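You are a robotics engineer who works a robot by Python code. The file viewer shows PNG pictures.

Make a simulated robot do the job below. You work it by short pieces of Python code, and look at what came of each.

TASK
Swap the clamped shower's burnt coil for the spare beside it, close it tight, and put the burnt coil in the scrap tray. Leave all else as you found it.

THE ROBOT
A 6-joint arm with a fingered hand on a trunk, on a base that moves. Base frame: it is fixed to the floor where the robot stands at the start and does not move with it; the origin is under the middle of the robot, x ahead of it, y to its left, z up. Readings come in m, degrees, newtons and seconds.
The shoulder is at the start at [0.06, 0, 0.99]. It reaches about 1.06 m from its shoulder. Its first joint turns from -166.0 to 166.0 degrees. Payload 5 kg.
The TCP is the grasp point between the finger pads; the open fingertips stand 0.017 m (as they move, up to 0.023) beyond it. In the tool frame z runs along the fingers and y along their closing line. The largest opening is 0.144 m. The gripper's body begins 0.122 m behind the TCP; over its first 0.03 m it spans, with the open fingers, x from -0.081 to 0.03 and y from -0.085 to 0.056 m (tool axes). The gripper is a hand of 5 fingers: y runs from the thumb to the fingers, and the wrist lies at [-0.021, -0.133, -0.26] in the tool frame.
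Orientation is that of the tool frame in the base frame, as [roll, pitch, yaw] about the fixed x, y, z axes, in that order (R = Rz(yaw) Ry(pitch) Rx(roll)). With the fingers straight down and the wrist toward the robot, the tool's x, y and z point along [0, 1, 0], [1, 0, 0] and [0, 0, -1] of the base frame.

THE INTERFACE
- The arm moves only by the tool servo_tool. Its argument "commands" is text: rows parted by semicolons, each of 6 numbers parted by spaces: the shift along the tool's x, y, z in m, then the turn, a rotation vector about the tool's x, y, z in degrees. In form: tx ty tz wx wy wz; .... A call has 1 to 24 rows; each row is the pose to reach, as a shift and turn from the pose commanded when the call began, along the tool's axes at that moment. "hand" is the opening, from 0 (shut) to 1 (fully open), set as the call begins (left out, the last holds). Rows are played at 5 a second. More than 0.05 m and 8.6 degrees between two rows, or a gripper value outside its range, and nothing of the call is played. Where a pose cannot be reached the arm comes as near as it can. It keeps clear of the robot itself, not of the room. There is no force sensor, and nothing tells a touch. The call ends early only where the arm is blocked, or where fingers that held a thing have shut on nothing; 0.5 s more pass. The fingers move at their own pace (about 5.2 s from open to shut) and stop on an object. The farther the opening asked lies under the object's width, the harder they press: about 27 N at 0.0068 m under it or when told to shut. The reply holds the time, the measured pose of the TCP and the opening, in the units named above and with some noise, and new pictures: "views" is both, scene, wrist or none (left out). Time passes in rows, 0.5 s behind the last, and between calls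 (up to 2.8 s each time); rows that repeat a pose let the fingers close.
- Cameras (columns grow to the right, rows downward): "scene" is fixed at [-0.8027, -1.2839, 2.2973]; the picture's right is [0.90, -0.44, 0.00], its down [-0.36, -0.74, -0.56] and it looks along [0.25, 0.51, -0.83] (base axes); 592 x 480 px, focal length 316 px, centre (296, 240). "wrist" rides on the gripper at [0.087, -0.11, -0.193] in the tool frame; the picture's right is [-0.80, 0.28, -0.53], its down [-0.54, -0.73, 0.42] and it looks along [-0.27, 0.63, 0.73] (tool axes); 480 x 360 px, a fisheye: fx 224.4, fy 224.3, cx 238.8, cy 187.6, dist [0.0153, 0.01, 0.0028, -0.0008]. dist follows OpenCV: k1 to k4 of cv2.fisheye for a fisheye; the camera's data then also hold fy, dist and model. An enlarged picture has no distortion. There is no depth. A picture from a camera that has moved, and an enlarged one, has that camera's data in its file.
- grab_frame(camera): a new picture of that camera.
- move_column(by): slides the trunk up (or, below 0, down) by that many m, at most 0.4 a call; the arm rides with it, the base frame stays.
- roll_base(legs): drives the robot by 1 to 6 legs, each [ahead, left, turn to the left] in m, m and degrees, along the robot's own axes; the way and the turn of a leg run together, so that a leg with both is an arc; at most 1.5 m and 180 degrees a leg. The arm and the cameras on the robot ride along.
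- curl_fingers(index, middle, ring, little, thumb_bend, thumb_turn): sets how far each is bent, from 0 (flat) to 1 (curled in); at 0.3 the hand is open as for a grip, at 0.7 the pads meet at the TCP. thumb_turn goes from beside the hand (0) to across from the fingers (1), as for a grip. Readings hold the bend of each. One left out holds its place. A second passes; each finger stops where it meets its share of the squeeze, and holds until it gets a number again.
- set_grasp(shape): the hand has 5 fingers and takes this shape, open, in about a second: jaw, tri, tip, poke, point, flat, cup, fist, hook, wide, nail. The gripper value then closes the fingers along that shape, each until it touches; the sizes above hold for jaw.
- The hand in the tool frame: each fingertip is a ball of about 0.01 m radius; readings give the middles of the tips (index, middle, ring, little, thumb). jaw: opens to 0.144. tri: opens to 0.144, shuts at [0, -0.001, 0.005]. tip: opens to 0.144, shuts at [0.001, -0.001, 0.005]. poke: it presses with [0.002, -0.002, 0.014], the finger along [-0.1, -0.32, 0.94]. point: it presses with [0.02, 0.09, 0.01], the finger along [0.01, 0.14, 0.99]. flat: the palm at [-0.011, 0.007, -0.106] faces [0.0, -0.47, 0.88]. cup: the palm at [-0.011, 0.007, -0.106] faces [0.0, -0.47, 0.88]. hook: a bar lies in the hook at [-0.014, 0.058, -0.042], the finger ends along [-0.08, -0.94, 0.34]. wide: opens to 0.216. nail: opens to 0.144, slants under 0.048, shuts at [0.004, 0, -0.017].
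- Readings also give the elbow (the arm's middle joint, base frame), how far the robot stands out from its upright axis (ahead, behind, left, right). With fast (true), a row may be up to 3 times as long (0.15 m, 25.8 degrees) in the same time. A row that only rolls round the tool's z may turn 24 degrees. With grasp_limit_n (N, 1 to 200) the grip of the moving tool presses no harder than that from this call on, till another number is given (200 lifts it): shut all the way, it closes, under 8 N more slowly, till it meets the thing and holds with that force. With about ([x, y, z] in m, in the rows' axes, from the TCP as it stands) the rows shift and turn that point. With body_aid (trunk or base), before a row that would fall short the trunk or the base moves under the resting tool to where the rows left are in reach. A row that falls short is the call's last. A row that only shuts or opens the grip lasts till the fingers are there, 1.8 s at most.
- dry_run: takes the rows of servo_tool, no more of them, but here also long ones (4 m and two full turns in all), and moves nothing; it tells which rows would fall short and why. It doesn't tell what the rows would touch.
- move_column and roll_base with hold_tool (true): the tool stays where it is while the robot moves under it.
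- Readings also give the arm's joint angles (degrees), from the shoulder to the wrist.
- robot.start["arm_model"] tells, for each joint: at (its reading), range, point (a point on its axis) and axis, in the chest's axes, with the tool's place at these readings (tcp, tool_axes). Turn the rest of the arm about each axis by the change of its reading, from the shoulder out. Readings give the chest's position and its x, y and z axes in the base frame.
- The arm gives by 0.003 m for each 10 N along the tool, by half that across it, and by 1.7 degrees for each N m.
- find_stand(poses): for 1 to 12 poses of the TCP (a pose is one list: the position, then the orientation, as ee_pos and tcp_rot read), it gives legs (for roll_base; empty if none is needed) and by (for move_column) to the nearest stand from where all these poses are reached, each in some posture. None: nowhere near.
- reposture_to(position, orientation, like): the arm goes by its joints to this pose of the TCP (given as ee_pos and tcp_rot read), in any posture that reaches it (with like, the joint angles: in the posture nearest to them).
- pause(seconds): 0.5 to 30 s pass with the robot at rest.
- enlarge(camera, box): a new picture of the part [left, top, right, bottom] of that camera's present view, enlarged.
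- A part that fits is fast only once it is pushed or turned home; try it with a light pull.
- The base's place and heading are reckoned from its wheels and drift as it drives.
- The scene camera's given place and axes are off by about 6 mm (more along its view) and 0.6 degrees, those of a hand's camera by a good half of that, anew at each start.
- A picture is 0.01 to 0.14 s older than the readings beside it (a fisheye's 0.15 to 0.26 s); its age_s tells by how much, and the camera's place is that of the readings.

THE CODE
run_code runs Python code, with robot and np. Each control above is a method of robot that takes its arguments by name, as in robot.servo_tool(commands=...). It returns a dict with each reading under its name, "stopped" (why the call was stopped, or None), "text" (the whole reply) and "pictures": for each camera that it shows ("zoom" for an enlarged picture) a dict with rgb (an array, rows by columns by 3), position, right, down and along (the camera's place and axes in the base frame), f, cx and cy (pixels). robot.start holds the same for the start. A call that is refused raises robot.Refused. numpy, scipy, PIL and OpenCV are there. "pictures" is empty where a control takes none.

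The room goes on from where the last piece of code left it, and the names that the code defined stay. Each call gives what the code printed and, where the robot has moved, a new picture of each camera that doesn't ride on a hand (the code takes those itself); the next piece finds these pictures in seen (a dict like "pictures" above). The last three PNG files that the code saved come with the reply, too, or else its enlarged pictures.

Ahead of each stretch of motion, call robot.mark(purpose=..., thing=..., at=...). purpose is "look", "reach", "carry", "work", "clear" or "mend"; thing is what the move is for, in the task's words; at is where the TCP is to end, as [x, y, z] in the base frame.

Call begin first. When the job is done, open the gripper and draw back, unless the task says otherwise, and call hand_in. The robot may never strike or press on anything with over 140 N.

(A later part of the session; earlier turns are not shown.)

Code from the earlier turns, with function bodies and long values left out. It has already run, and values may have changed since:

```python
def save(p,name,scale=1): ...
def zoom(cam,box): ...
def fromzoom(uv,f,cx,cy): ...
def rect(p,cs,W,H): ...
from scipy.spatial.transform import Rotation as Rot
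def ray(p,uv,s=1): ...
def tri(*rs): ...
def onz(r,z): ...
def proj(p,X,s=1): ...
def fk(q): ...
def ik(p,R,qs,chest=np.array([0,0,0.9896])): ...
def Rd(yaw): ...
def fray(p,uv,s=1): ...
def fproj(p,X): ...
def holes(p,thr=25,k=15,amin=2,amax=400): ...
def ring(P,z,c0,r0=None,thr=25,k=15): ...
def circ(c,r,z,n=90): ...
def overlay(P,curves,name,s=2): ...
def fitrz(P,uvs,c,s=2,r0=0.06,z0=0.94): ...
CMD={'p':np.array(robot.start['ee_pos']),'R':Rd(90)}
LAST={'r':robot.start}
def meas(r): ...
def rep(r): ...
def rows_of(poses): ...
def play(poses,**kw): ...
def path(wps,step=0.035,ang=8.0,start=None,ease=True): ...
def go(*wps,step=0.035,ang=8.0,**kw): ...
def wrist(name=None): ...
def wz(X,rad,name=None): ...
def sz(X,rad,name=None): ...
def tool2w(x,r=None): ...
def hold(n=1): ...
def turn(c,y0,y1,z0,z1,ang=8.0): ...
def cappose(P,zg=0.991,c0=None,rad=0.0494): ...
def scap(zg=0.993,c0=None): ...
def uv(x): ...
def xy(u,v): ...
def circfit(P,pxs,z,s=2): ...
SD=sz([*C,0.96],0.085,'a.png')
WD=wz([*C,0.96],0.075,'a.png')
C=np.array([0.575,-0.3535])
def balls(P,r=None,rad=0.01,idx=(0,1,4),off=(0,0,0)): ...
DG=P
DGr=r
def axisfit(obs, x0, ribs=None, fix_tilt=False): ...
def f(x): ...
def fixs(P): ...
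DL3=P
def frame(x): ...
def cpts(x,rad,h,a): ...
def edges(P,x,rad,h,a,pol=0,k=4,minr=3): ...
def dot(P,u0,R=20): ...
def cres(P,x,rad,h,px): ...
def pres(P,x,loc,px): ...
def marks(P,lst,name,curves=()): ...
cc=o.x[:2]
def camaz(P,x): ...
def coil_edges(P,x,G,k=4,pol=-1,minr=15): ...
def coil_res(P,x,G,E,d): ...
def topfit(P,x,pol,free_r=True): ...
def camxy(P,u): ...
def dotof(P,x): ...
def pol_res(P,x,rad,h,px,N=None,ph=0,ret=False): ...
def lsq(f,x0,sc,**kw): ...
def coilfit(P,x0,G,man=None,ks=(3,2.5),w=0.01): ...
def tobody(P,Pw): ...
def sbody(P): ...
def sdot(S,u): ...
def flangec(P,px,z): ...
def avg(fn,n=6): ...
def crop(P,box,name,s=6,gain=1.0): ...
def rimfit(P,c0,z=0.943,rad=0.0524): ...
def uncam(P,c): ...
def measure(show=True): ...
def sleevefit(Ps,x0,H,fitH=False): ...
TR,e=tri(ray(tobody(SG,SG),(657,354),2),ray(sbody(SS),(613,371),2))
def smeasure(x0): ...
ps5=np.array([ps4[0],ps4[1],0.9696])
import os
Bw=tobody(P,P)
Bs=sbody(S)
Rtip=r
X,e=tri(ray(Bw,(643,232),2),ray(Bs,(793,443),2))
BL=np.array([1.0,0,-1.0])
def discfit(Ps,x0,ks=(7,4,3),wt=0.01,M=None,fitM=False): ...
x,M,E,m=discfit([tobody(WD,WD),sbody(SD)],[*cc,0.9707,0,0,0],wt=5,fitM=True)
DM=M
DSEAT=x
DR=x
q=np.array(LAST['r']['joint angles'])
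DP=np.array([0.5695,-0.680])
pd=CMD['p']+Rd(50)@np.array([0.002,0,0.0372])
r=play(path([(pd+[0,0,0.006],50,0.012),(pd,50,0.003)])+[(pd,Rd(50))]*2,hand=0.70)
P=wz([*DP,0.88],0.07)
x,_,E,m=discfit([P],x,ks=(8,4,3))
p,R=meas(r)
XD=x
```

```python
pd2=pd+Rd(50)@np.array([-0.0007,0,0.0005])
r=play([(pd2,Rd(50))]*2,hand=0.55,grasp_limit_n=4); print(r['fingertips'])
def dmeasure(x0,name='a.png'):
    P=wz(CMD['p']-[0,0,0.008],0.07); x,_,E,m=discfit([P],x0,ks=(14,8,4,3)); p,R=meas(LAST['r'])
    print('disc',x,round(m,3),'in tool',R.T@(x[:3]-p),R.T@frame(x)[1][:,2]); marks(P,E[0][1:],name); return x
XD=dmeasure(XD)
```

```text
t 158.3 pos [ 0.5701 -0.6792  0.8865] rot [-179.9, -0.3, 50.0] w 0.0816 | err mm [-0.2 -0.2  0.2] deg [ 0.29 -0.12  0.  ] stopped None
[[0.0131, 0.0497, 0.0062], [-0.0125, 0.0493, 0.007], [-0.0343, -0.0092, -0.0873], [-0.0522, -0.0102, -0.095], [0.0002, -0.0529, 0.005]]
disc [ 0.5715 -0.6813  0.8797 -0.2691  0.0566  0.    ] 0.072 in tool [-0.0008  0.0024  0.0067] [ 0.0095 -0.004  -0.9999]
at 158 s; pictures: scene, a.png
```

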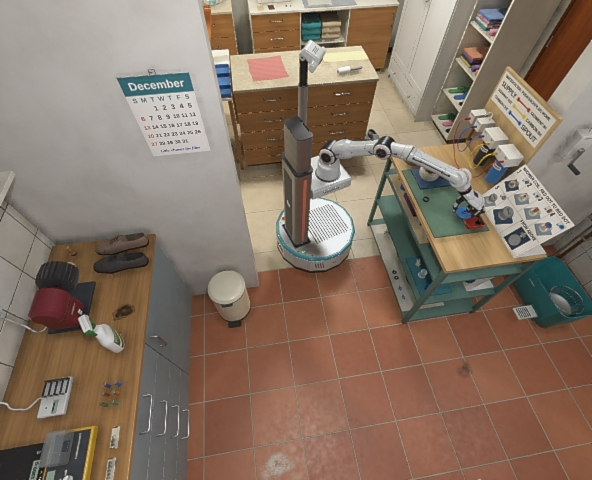

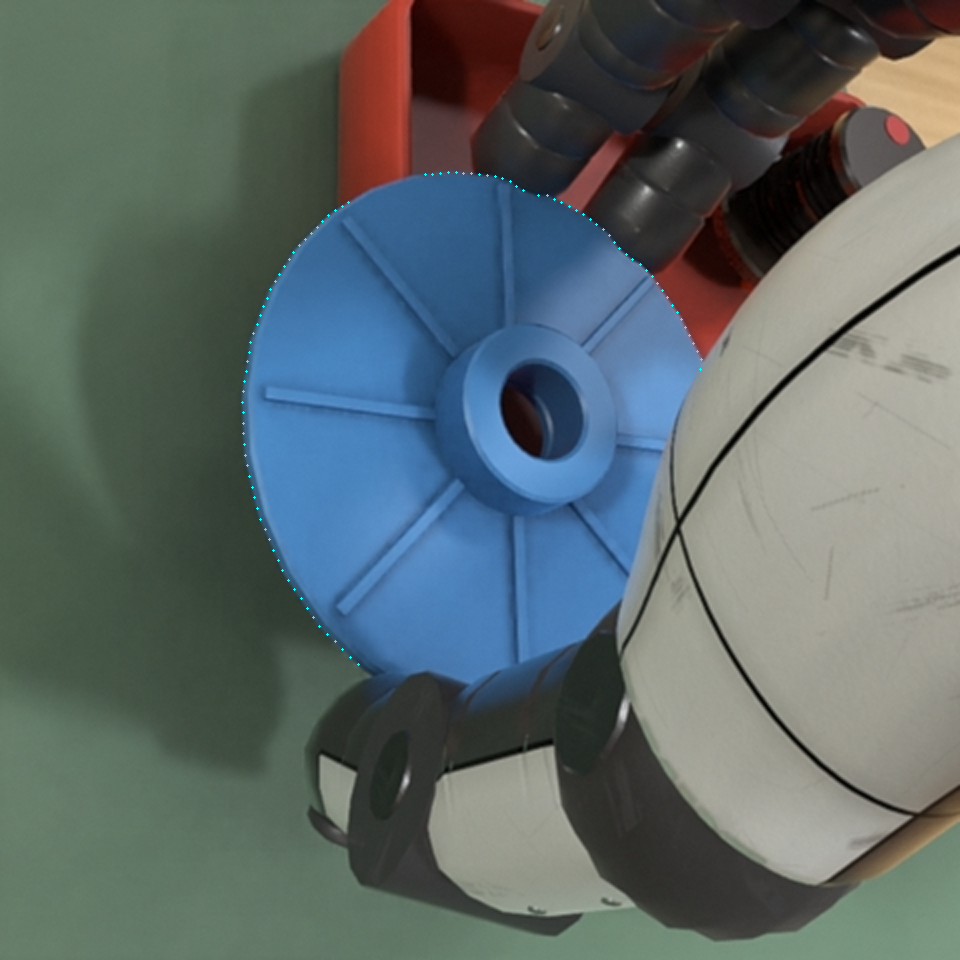

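```python
robot.mark(purpose='carry',thing='blue disc',at=[*C,0.978])
r=go((pd2+[0,0,0.009],50,0.003)); print(r['fingertips'])
XD=dmeasure(XD+[0,0,0.009,0,0,0]); S=sz([*DP,0.89],0.09,'b.png')
```

```text
t 159.3 pos [ 0.5704 -0.6793  0.895 ] rot [-179.9, -0.3, 50.0] w 0.0816 | err mm [ 0.1 -0.3 -0.3] deg [ 0.29 -0.12  0.  ] stopped None
[[0.0131, 0.0497, 0.0062], [-0.0129, 0.0493, 0.0047], [-0.0358, -0.0089, -0.0879], [-0.0515, -0.0099, -0.0961], [0.0002, -0.0529, 0.005]]
disc [ 0.5707 -0.6805  0.8878 -1.6775  1.0938  0.    ] 0.072 in tool [-0.0007  0.001   0.0072] [ 0.0399 -0.0059 -0.9992]
at 159 s; pictures: scene, a.png, b.png
```

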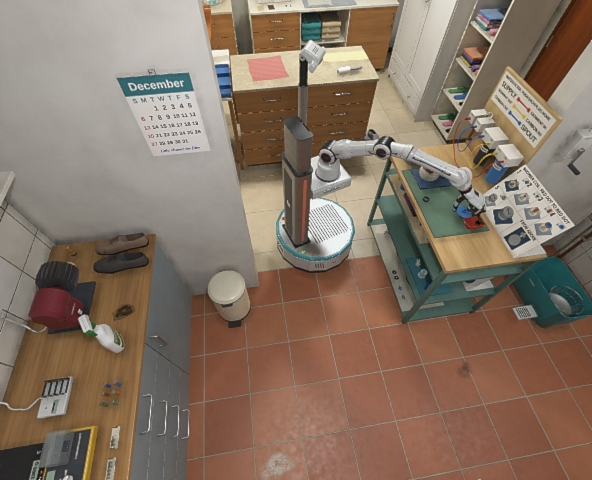

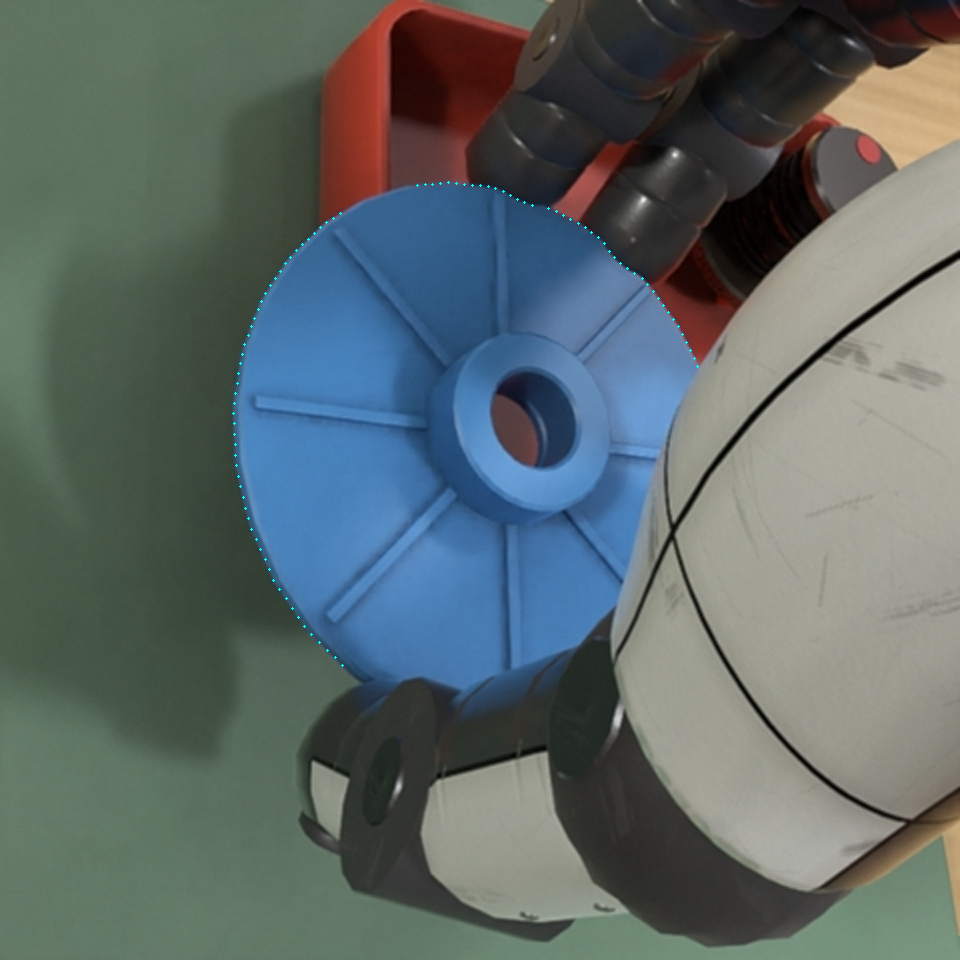

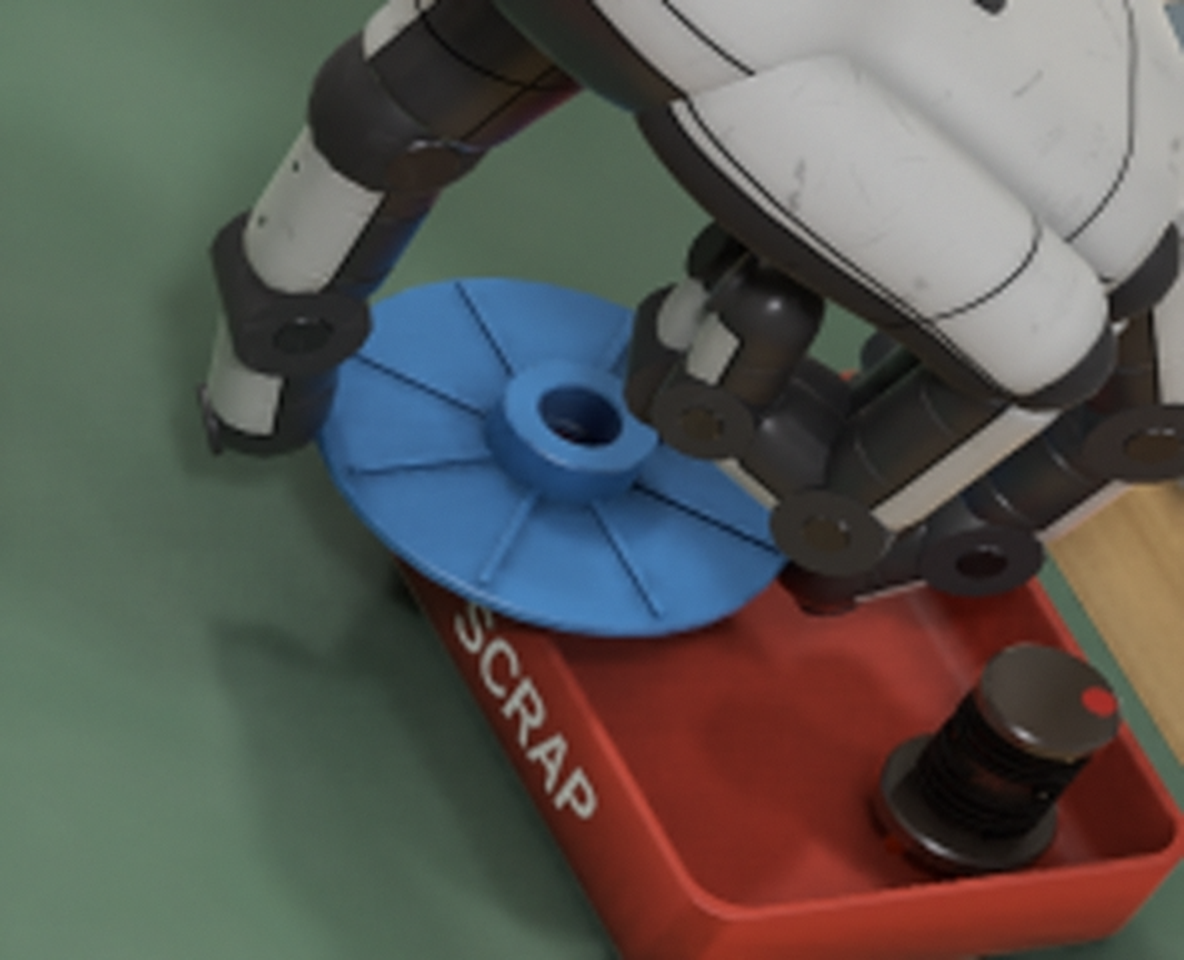

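```python
ph=np.array([C[0]-0.0003,C[1]+0.0008,0.999])
r=play(path([(pd2+[0,0,0.05],50,0.02),([*xy(0.075,-0.26),0.975],53),([*xy(0.02,-0.08),1.02],68),(ph+[0,0,0.016],73,0.025),(ph,73,0.006)])+[(ph,Rd(73))]*2); print(r['fingertips'])
def dmeas2(x0):
    P=wz([*C,0.965],0.075); S=sz([*C,0.98],0.075)
    Bw=tobody(P,P); Bs=sbody(S); print('rim',rimfit(P,cc))
    x,_,E,m=discfit([Bw,Bs],x0,ks=(14,8,4,3)); print('disc',x,(x[:3]-DSEAT[:3])*1000,round(m,3))
    marks(Bw,E[0][1:],'a.png'); marks(Bs,E[1][1:],'b.png'); return x
XD=dmeas2([*cc,0.992,0,0,0])
```

```text
t 164.0 pos [ 0.5755 -0.3534  0.9981] rot [-179.8, 0.1, 73.1] w 0.0798 | err mm [ 0.8 -0.7 -0.9] deg [-0.04  0.22  0.1 ] stopped None
[[0.0131, 0.0497, 0.0062], [-0.0124, 0.0504, 0.0046], [-0.0344, -0.0097, -0.0856], [-0.0521, -0.0112, -0.094], [0.0002, -0.0528, 0.0032]]
rim (array([  0.5779,  -0.354 ,   0.9433,  -1.1167,   0.3618, -16.5   ]), np.int64(73), np.float64(0.042004192358478104))
disc [ 0.5751 -0.3544  0.9929 -0.6252  1.3203  0.    ] [-1.2576  0.0904 22.9062] 0.175
at 164 s; pictures: scene, a.png, b.png
```

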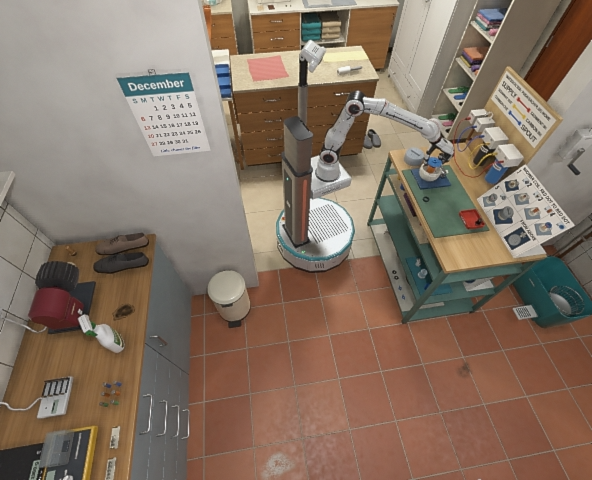

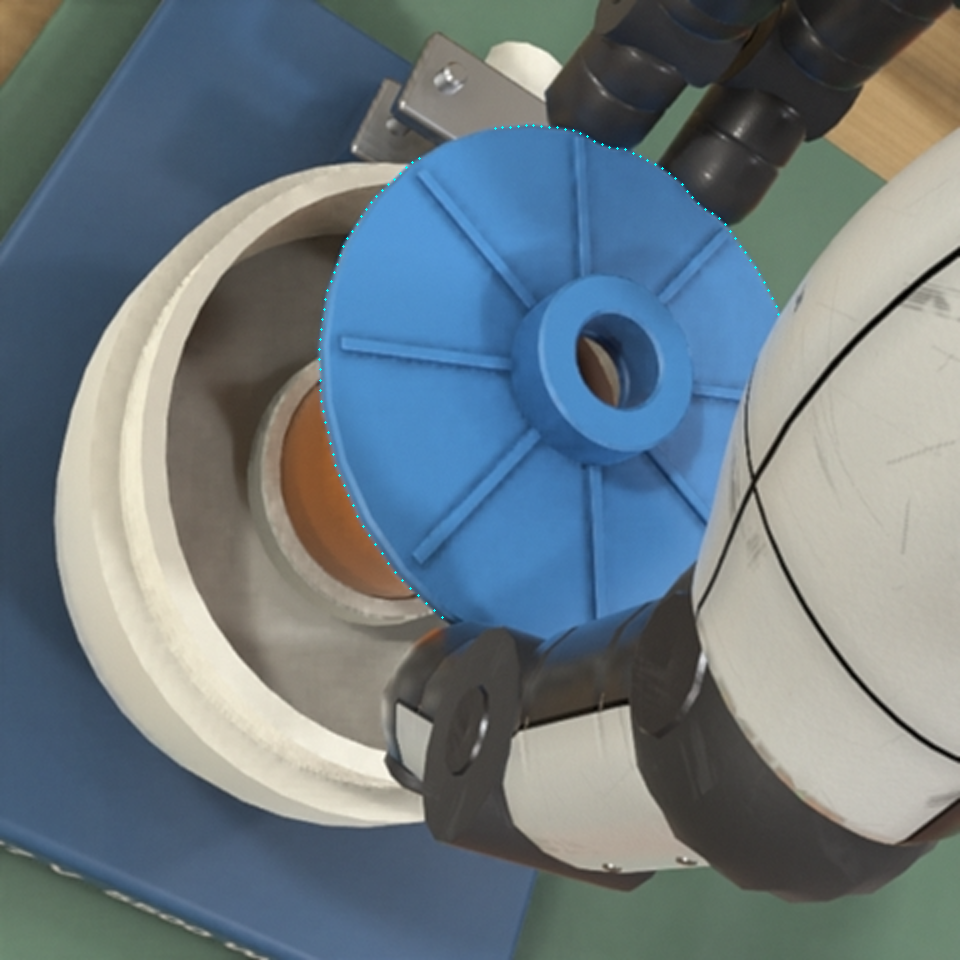

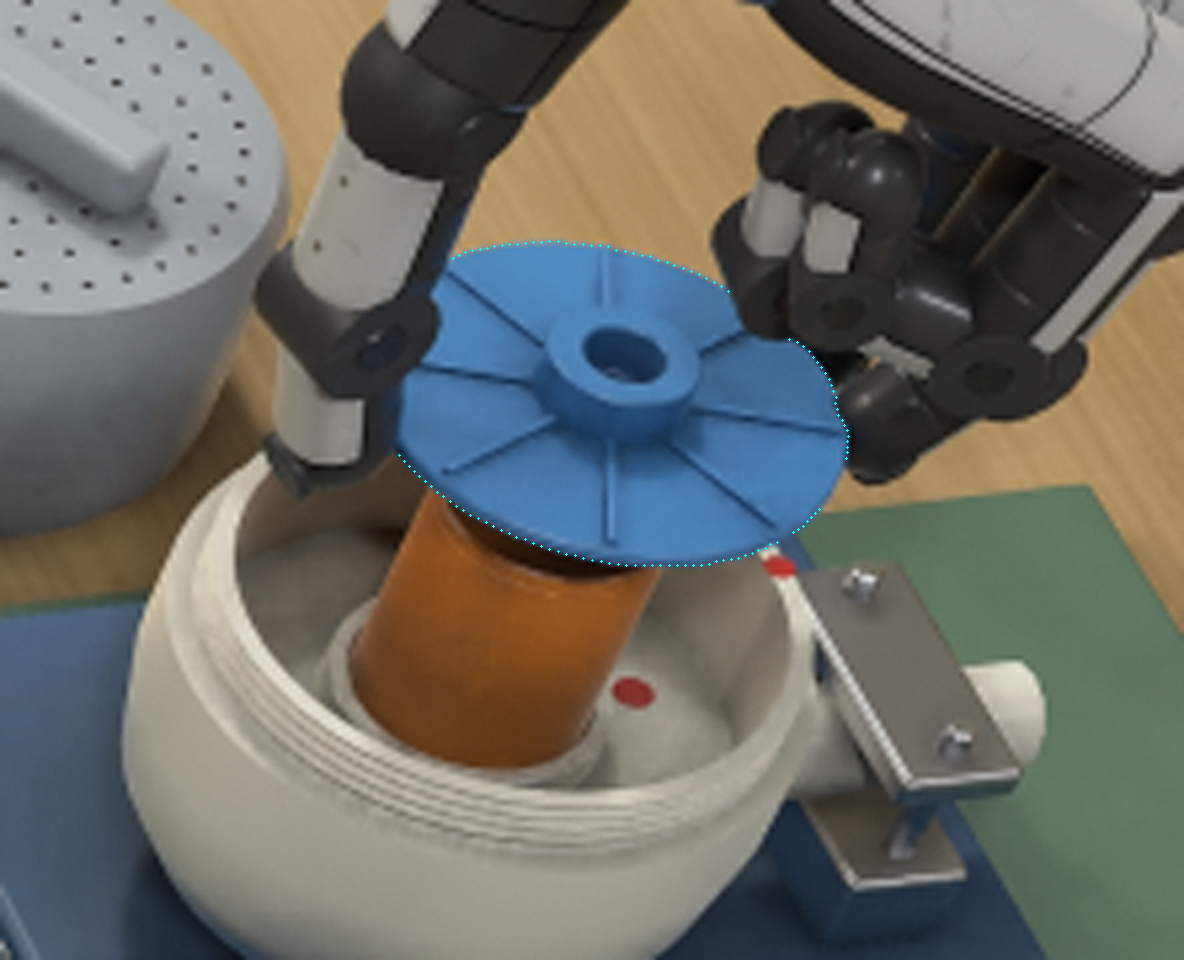

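```python
def rimfit(P,c0,z=0.943,rad=0.0524):
    best=None
    for dx,dy in [(0.001,0),(.003,0),(-.001,0),(0.001,.002),(0.001,-.002)]:
        x=np.array([c0[0]+dx,c0[1]+dy,z,0.24,-0.04,-16.5])
        for k in [10,4,3]:
            e=edges(P,x,rad,0,np.arange(0,360,2),1,k,minr=10)
            y,o=lsq(lambda y:cres(P,[*y,0.24,-0.04,0],rad,0,e),x[:3],[.001]*3,loss='cauchy',f_scale=0.06 if k<10 else 0.5); x[:3]=y
        sc=(abs(o.fun)<0.08).sum()
        if best is None or sc>best[1]: best=(x,sc,np.median(abs(o.fun)))
    return best
DSEAT=np.array([TR[0],TR[1],0.970,0,0,0])
XD=dmeas2(XD); os.remove('a.png'); os.remove('b.png'); save(sz([*C,0.98],0.075),'c.png')
```

```text
rim (array([  0.5783,  -0.3543,   0.9413,   0.24  ,  -0.04  , -16.5   ]), np.int64(74), np.float64(0.032909835467984094))
disc [ 0.5762 -0.354   0.9921 -1.307   0.6769  0.    ] [-0.1618  0.3736 22.08  ] 0.181
at 164 s; pictures: c.png
```

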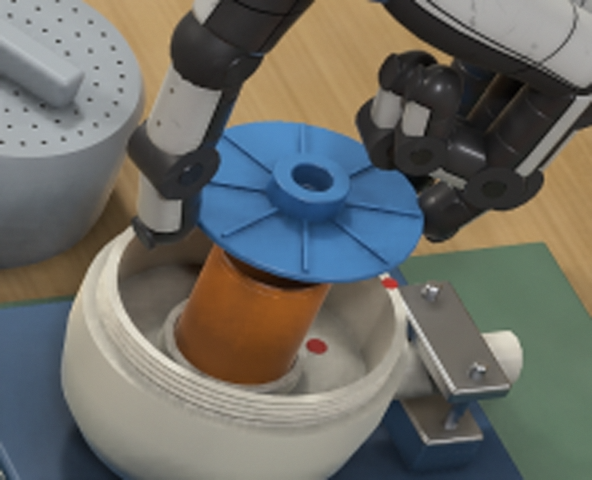

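```python
RH=Rot.from_rotvec(np.radians([1.1,-0.6,0])).as_matrix()@Rd(73)
ph2=ph+[0.0001,-0.0004,-0.008]
r=play(path([(ph2,RH,0.003)])+[(ph2,RH)]*2)
XD=dmeas2([*cc,0.984,0,0,0])
```

```text
t 165.2 pos [ 0.5733 -0.3534  0.9902] rot [179.8, -1.5, 73.2] w 0.0798 | err mm [-1.5 -0.3 -0.8] deg [ 0.28 -0.03  0.2 ] stopped None
rim (array([  0.5765,  -0.3552,   0.9421,   0.24  ,  -0.04  , -16.5   ]), np.int64(73), np.float64(0.038166340170651264))
disc [ 0.5756 -0.3545  0.9834  0.0995  0.1279  0.    ] [-0.7264 -0.1613 13.3642] 0.139
at 165 s; pictures: scene, a.png, b.png
```

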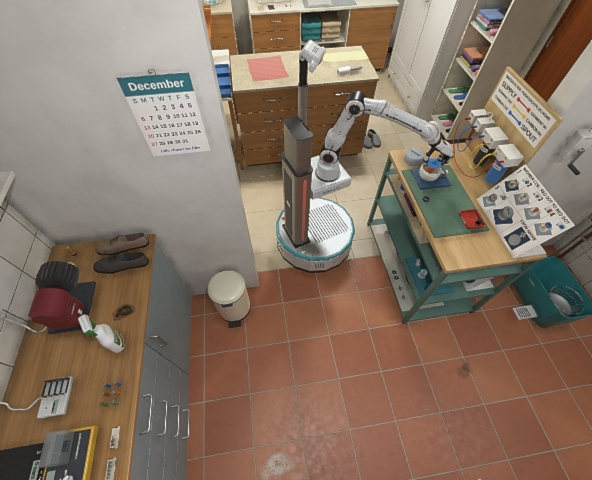

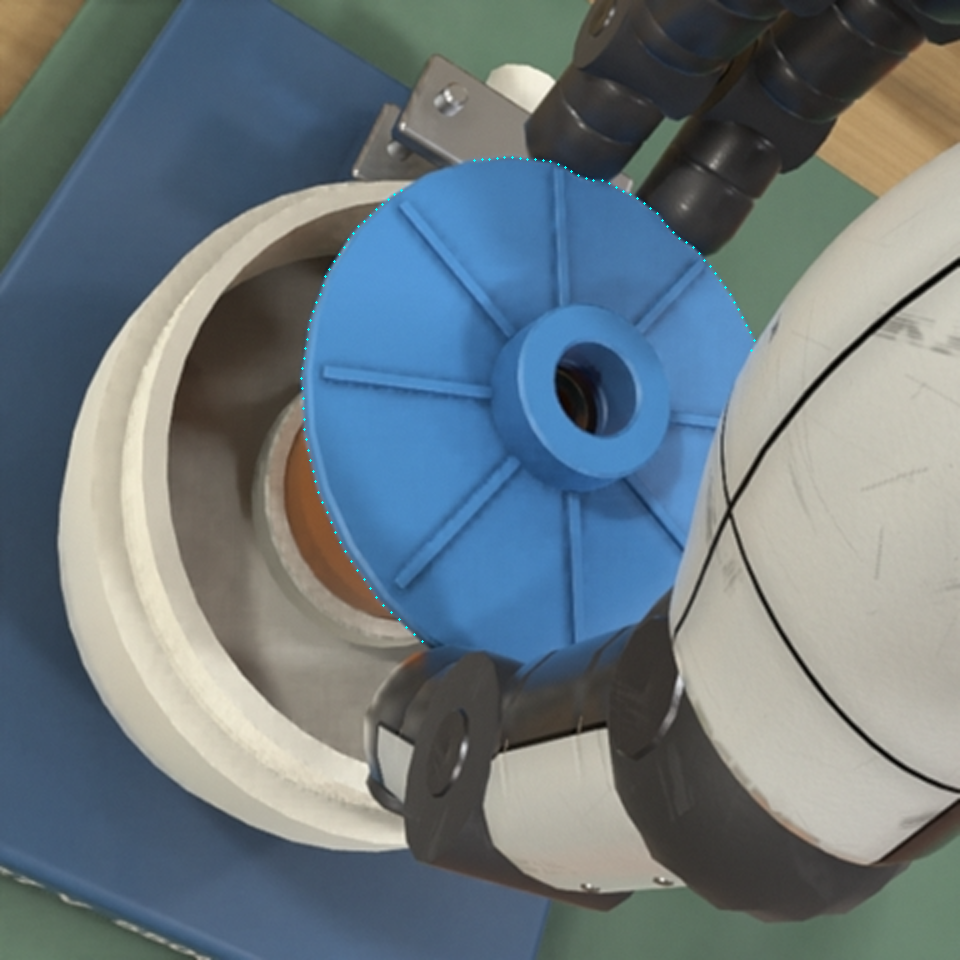

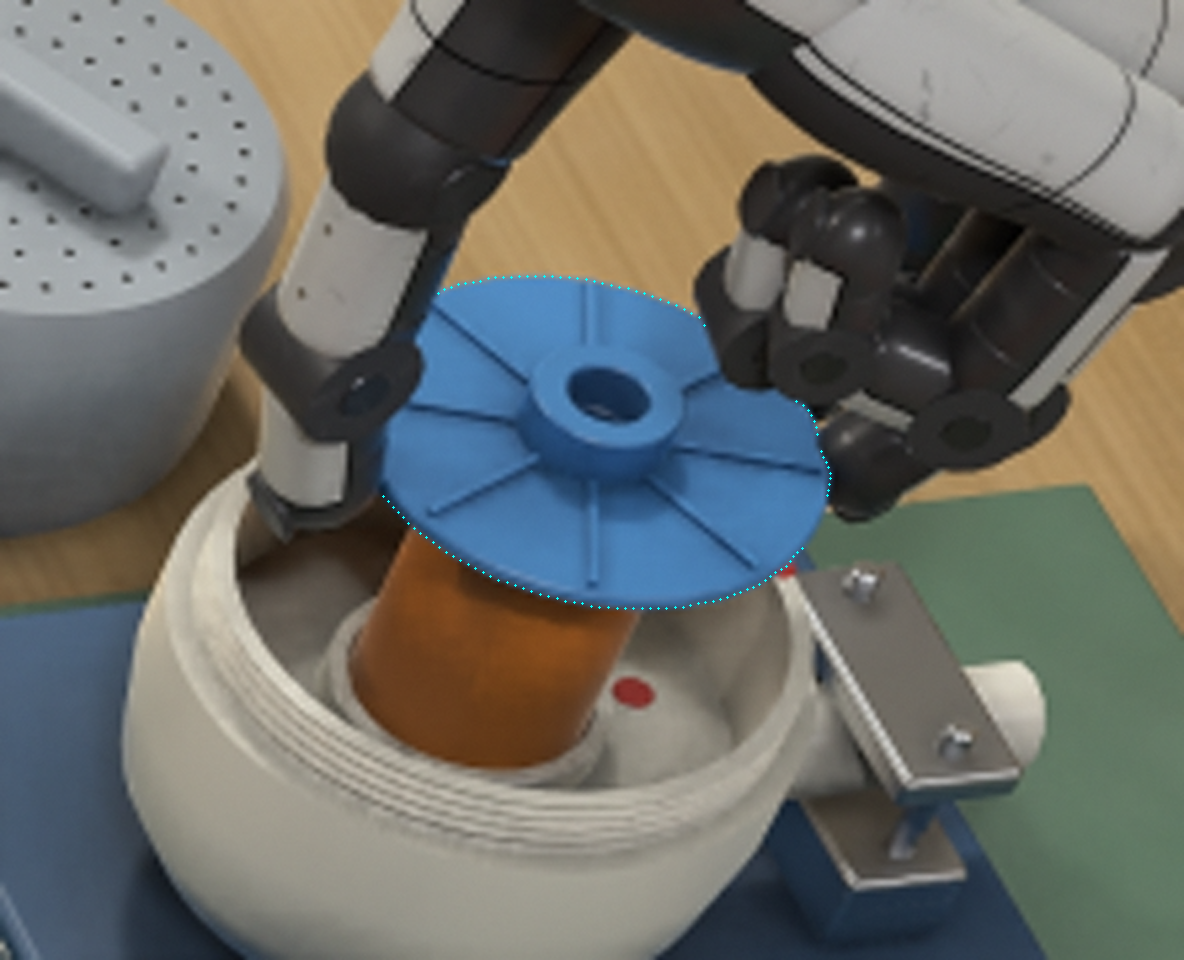

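```python
ph3=ph2+[0.0006,0.0001,-0.006]
r=play(path([(ph2+[0.0006,0.0001,-0.0005],RH),(ph3,RH,0.0015)])+[(ph3,RH)])
XD=dmeas2([*cc,0.9775,0,0,0]); print(r['fingertips'])
```

```text
t 166.5 pos [ 0.5737 -0.3526  0.9853] rot [179.8, -1.5, 73.2] w 0.0798 | err mm [-1.7  0.4  0.3] deg [ 0.28 -0.03  0.2 ] stopped None
rim (array([  0.5769,  -0.3552,   0.9437,   0.24  ,  -0.04  , -16.5   ]), np.int64(71), np.float64(0.036787266355205184))
disc [ 0.5757 -0.3546  0.9779 -0.0232  0.0196  0.    ] [-0.6829 -0.215   7.9474] 0.133
[[0.0131, 0.0497, 0.0062], [-0.0124, 0.0504, 0.0046], [-0.0344, -0.0097, -0.0856], [-0.0521, -0.0112, -0.094], [0.0002, -0.0528, 0.0032]]
at 167 s; pictures: scene, a.png, b.png
```

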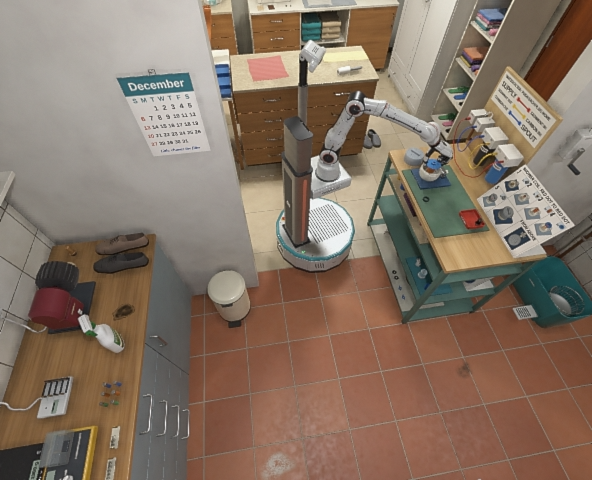

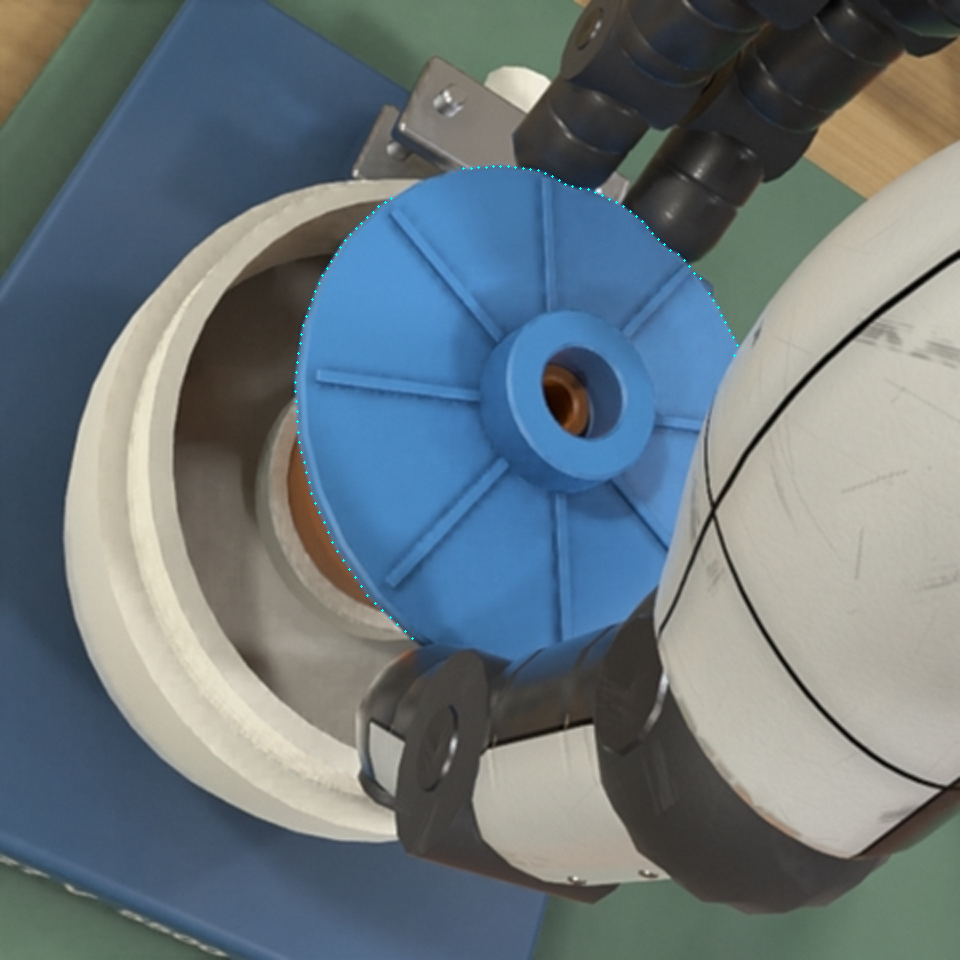

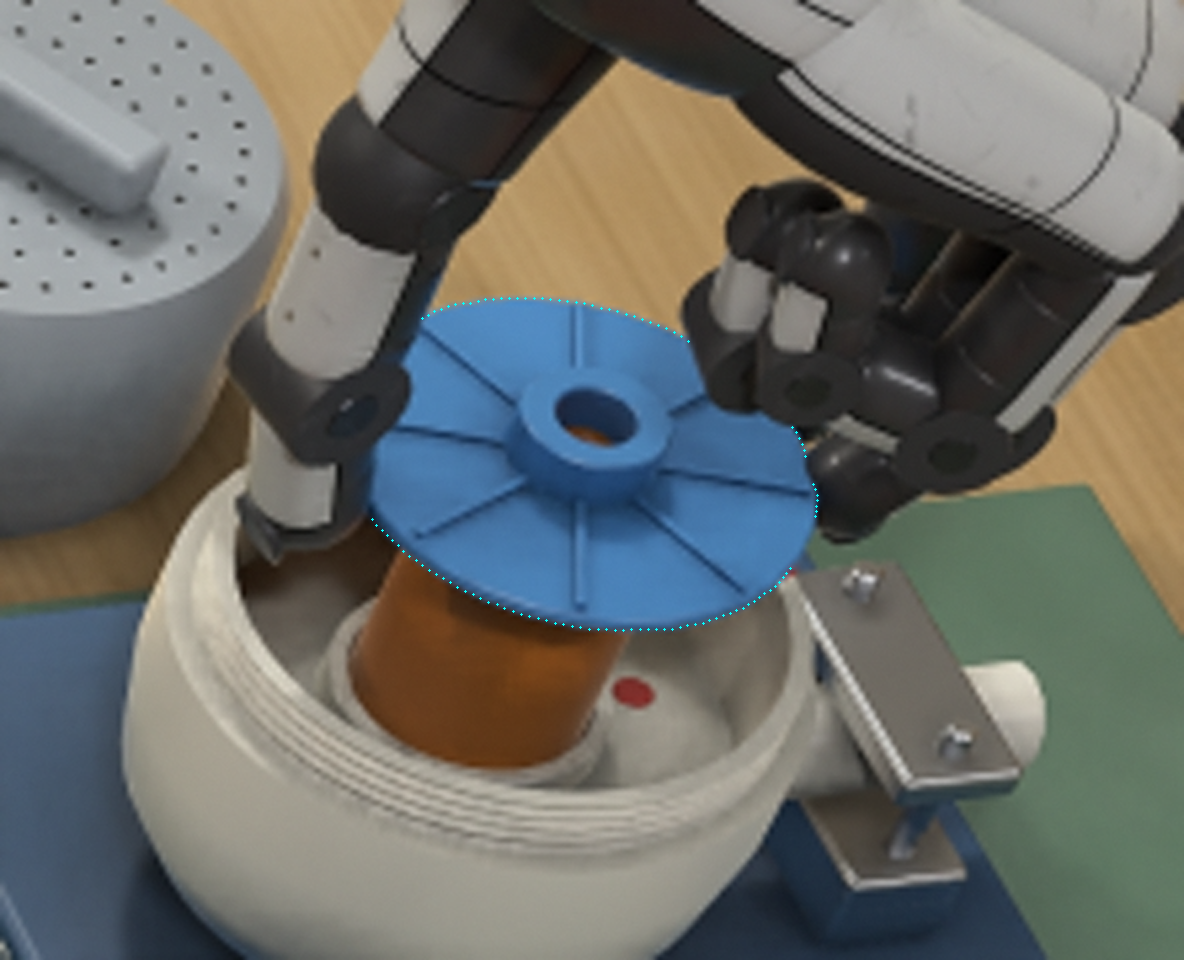

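```python
ph4=ph3+[0.0005,0.0001,-0.009]
r=play(path([(ph4,RH,0.002)])+[(ph4,RH)])
XD=dmeas2([*cc,0.970,0,0,0]); print(r['fingertips'])
```

```text
t 167.8 pos [ 0.5749 -0.3539  0.977 ] rot [179.7, -1.5, 73.2] w 0.0799 | err mm [-1. -1.  1.] deg [ 0.25 -0.12  0.2 ] stopped None
rim (array([  0.5766,  -0.3544,   0.9445,   0.24  ,  -0.04  , -16.5   ]), np.int64(71), np.float64(0.03889096833407241))
disc [ 0.5762 -0.3546  0.9699 -0.0777 -0.0379  0.    ] [-0.1079 -0.2858 -0.093 ] 0.145
[[0.0131, 0.0497, 0.0062], [-0.0115, 0.0499, 0.0063], [-0.0344, -0.0097, -0.0856], [-0.0521, -0.0112, -0.094], [0.0002, -0.0528, 0.0032]]
at 168 s; pictures: scene, a.png, b.png
```

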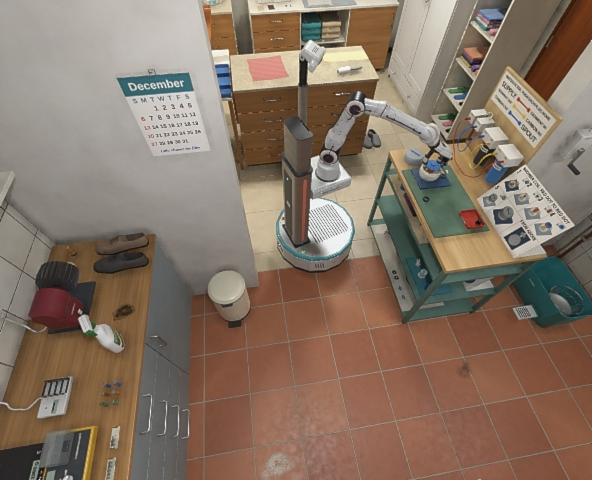

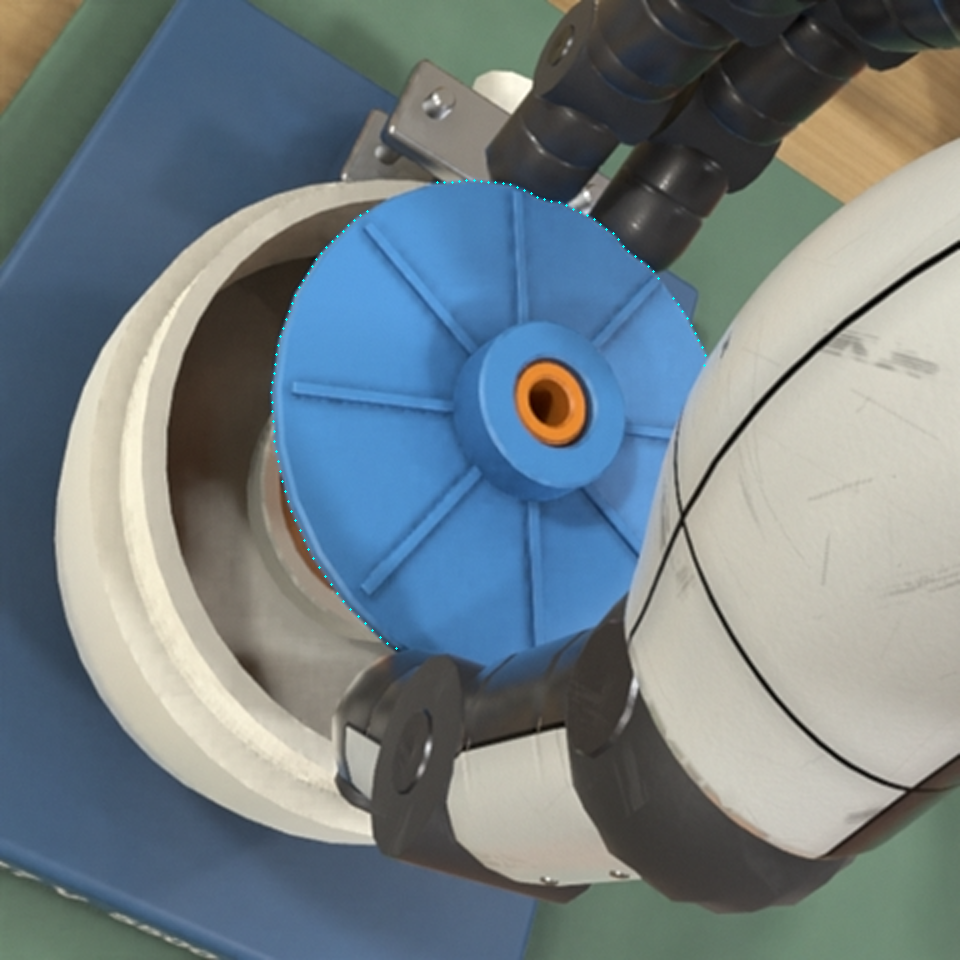

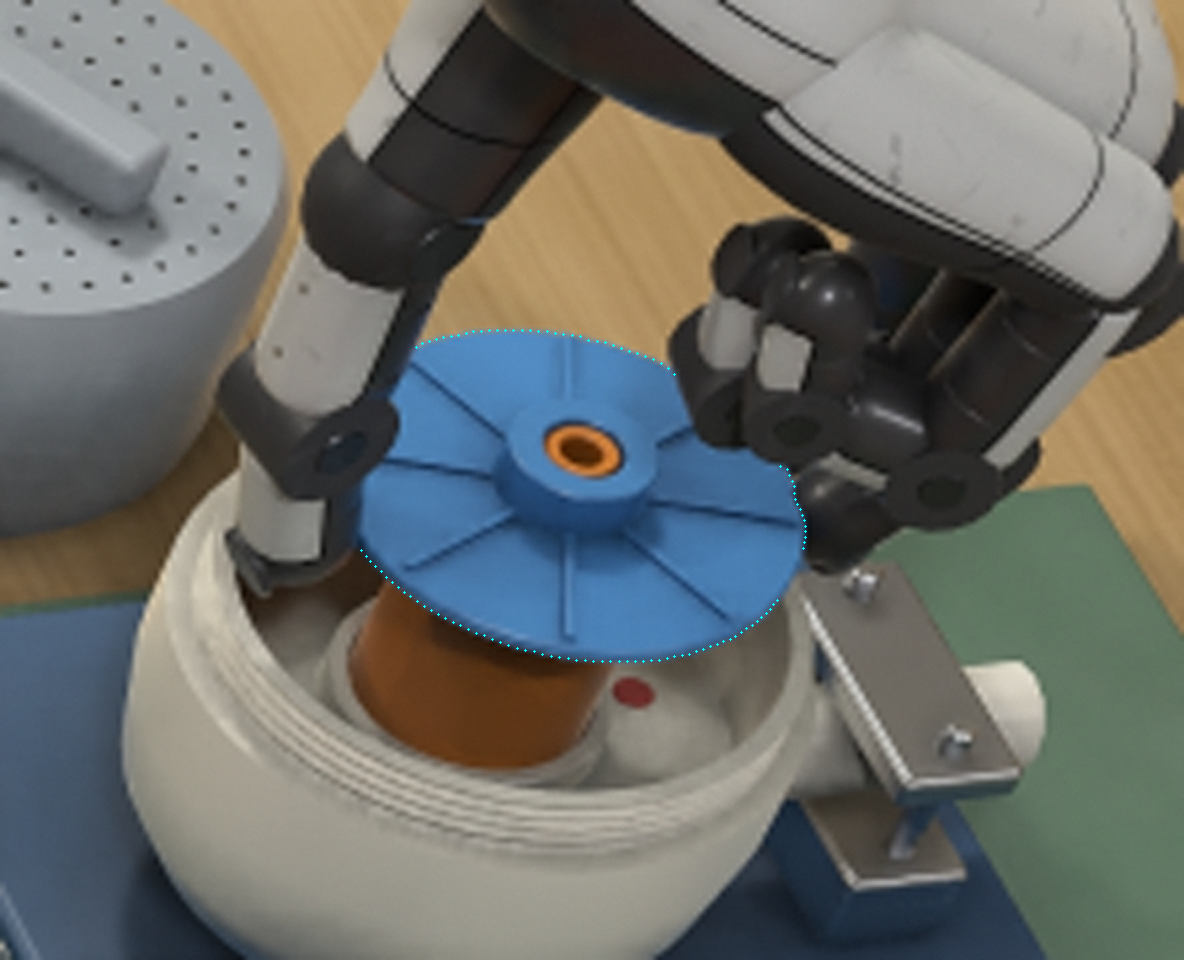

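```python
robot.mark(purpose='work',thing='blue disc',at=list(ph4+[0,0,0.002]))
ph5=ph4+[0,0,0.0022]
r=play(path([(ph5,RH,0.0011)])+[(ph5,RH)])
XD=dmeas2([*cc,0.970,0,0,0]); print(r['fingertips']); os.remove('b.png')
```

```text
t 168.9 pos [ 0.5759 -0.3542  0.9792] rot [179.8, -1.5, 73.2] w 0.0806 | err mm [ 0.  -1.3  1. ] deg [ 0.28 -0.03  0.2 ] stopped None
rim (array([  0.5767,  -0.3554,   0.9417,   0.24  ,  -0.04  , -16.5   ]), np.int64(69), np.float64(0.02715444494906863))
disc [ 0.5772 -0.3543  0.9708  0.1861 -0.5264  0.    ] [0.8875 0.0183 0.8361] 0.145
[[0.012, 0.0482, 0.0064], [-0.0131, 0.0501, 0.0064], [-0.0354, -0.0078, -0.0879], [-0.052, -0.0091, -0.0959], [0.0014, -0.0531, 0.0044]]
at 169 s; pictures: scene, a.png
```

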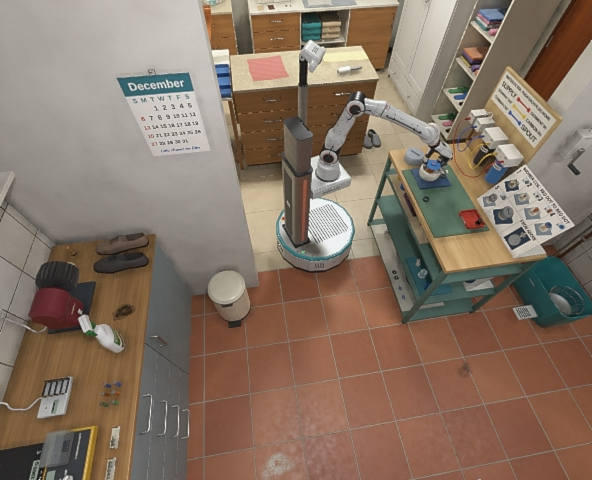

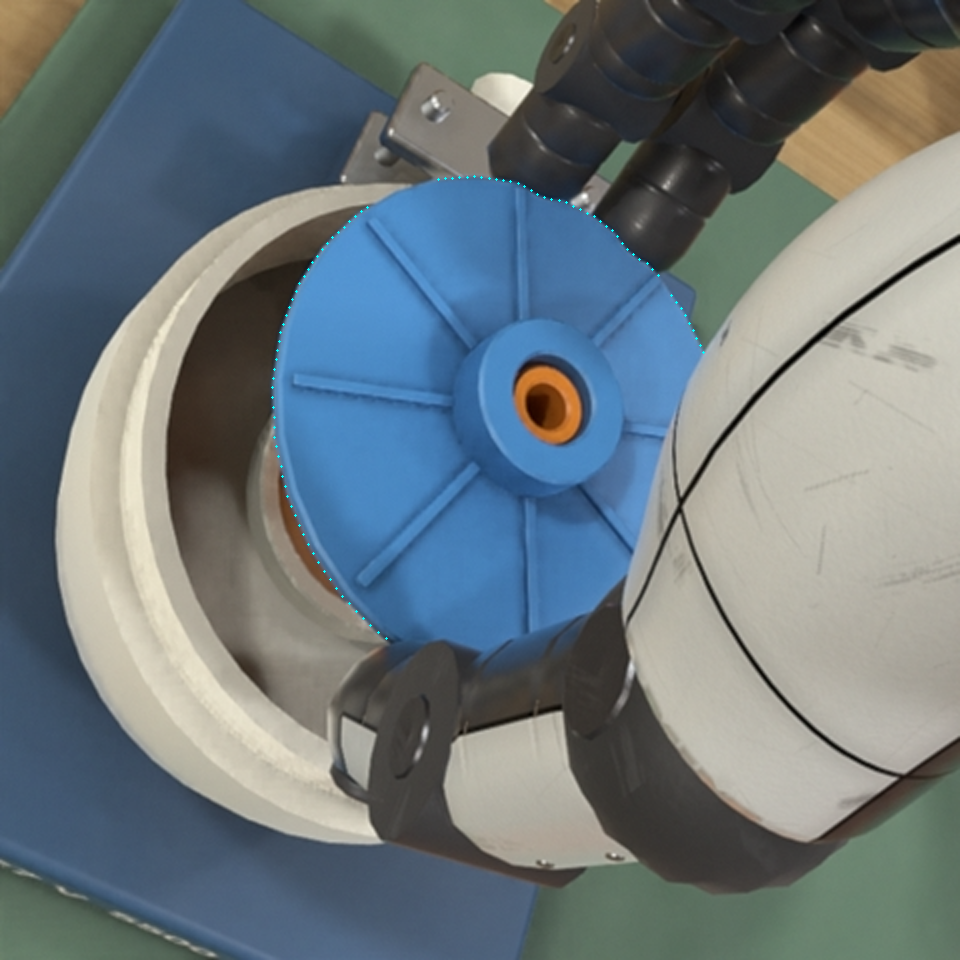

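```python
import glob
print(sorted(glob.glob('*_zoom.*'))[-10:])
ph6=ph4+[-0.0005,0.0001,0.0155]
r=play(path([(ph6,RH,0.003)])+[(ph6,RH)]*2)
XD=dmeas2([*cc,0.984,0,0,0]); print(r['fingertips']); os.remove('b.png')
```

```text
[]
t 170.4 pos [ 0.5751 -0.3537  0.9922] rot [179.8, -1.5, 73.2] w 0.0806 | err mm [-0.3 -0.9  0.7] deg [ 0.28 -0.03  0.2 ] stopped None
rim (array([  0.5763,  -0.3541,   0.9426,   0.24  ,  -0.04  , -16.5   ]), np.int64(72), np.float64(0.03120742259089815))
disc [ 0.5765 -0.3552  0.9839  0.1097 -0.5706  0.    ] [ 0.1587 -0.8872 13.8843] 0.153
[[0.012, 0.0482, 0.0064], [-0.0131, 0.0501, 0.0064], [-0.0354, -0.0078, -0.0879], [-0.052, -0.0091, -0.0959], [0.0006, -0.0535, 0.0053]]
at 170 s; pictures: scene, a.png
```

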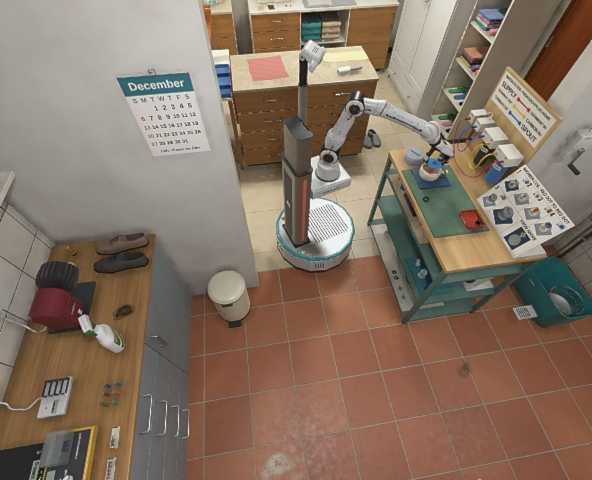

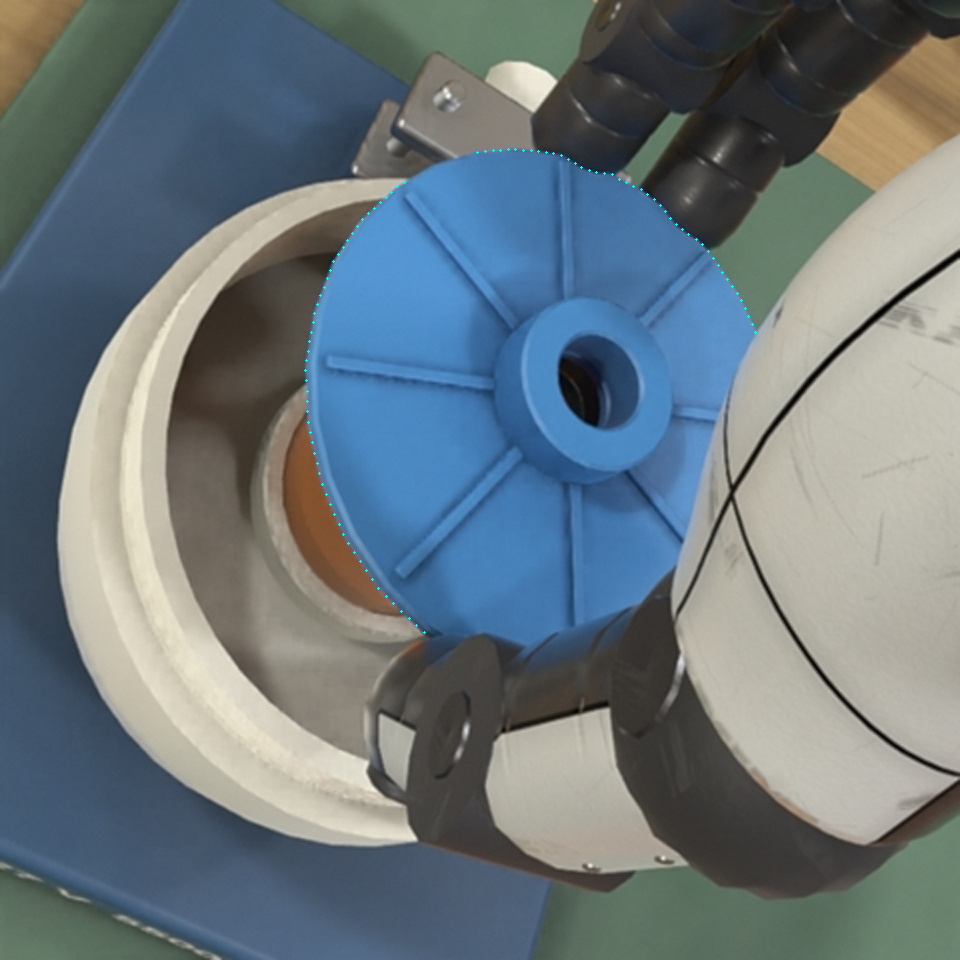

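```python
RH2=Rot.from_rotvec(np.radians([-0.1,0.5,0])).as_matrix()@RH
ph7=ph6+[-0.0002,0.0006,-0.0158]
r=play(path([(ph6+[-0.0002,0.0006,-0.0005],RH2),(ph6+[-0.0002,0.0006,-0.005],RH2,0.0015),(ph7,RH2,0.002)])+[(ph7,RH2)]*2)
XD=dmeas2([*cc,0.970,0,0,0]); print(r['fingertips'])
def sceneoff(S):
    out=[]
    for Q in [sbody(SD),sbody(S)]:
        x=np.array([TR[0],TR[1],0.970,0,0,0]); az=camaz(Q,x)
        a=edges(Q,x,DM['r'],-DM['t'],az+np.arange(-10,70,1.5),BL,4,12); b=edges(Q,x,DM['r'],0,az+np.arange(195,250,1.5),BL,4,12)
        y,o=lsq(lambda y:np.r_[cres(Q,[*y,0.97,0,0,0],DM['r'],-DM['t'],a),cres(Q,[*y,0.97,0,0,0],DM['r'],0,b)],x[:2],[.001]*2,loss='soft_l1',f_scale=0.1); out.append(y)
    return (out[1]-out[0])*1000
print('vs first picture, mm',sceneoff(sz([*C,0.98],0.075)))
```

```text
t 173.0 pos [ 0.5756 -0.3514  0.9772] rot [-179.7, -1.1, 73.3] w 0.0805 | err mm [0.4 0.8 1.5] deg [0.14 0.07 0.31] stopped None
rim (array([  0.576 ,  -0.3555,   0.9423,   0.24  ,  -0.04  , -16.5   ]), np.int64(70), np.float64(0.033269212114550584))
disc [ 0.5765 -0.3548  0.9699 -0.0437 -0.0051  0.    ] [ 0.1681 -0.4823 -0.0551] 0.149
[[0.012, 0.0482, 0.0064], [-0.0131, 0.0501, 0.0064], [-0.0354, -0.0078, -0.0879], [-0.052, -0.0091, -0.0959], [-0.0012, -0.0533, 0.0046]]
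vs first picture, mm [-0.1079 -0.2937]
at 173 s; pictures: scene, a.png, b.png
```

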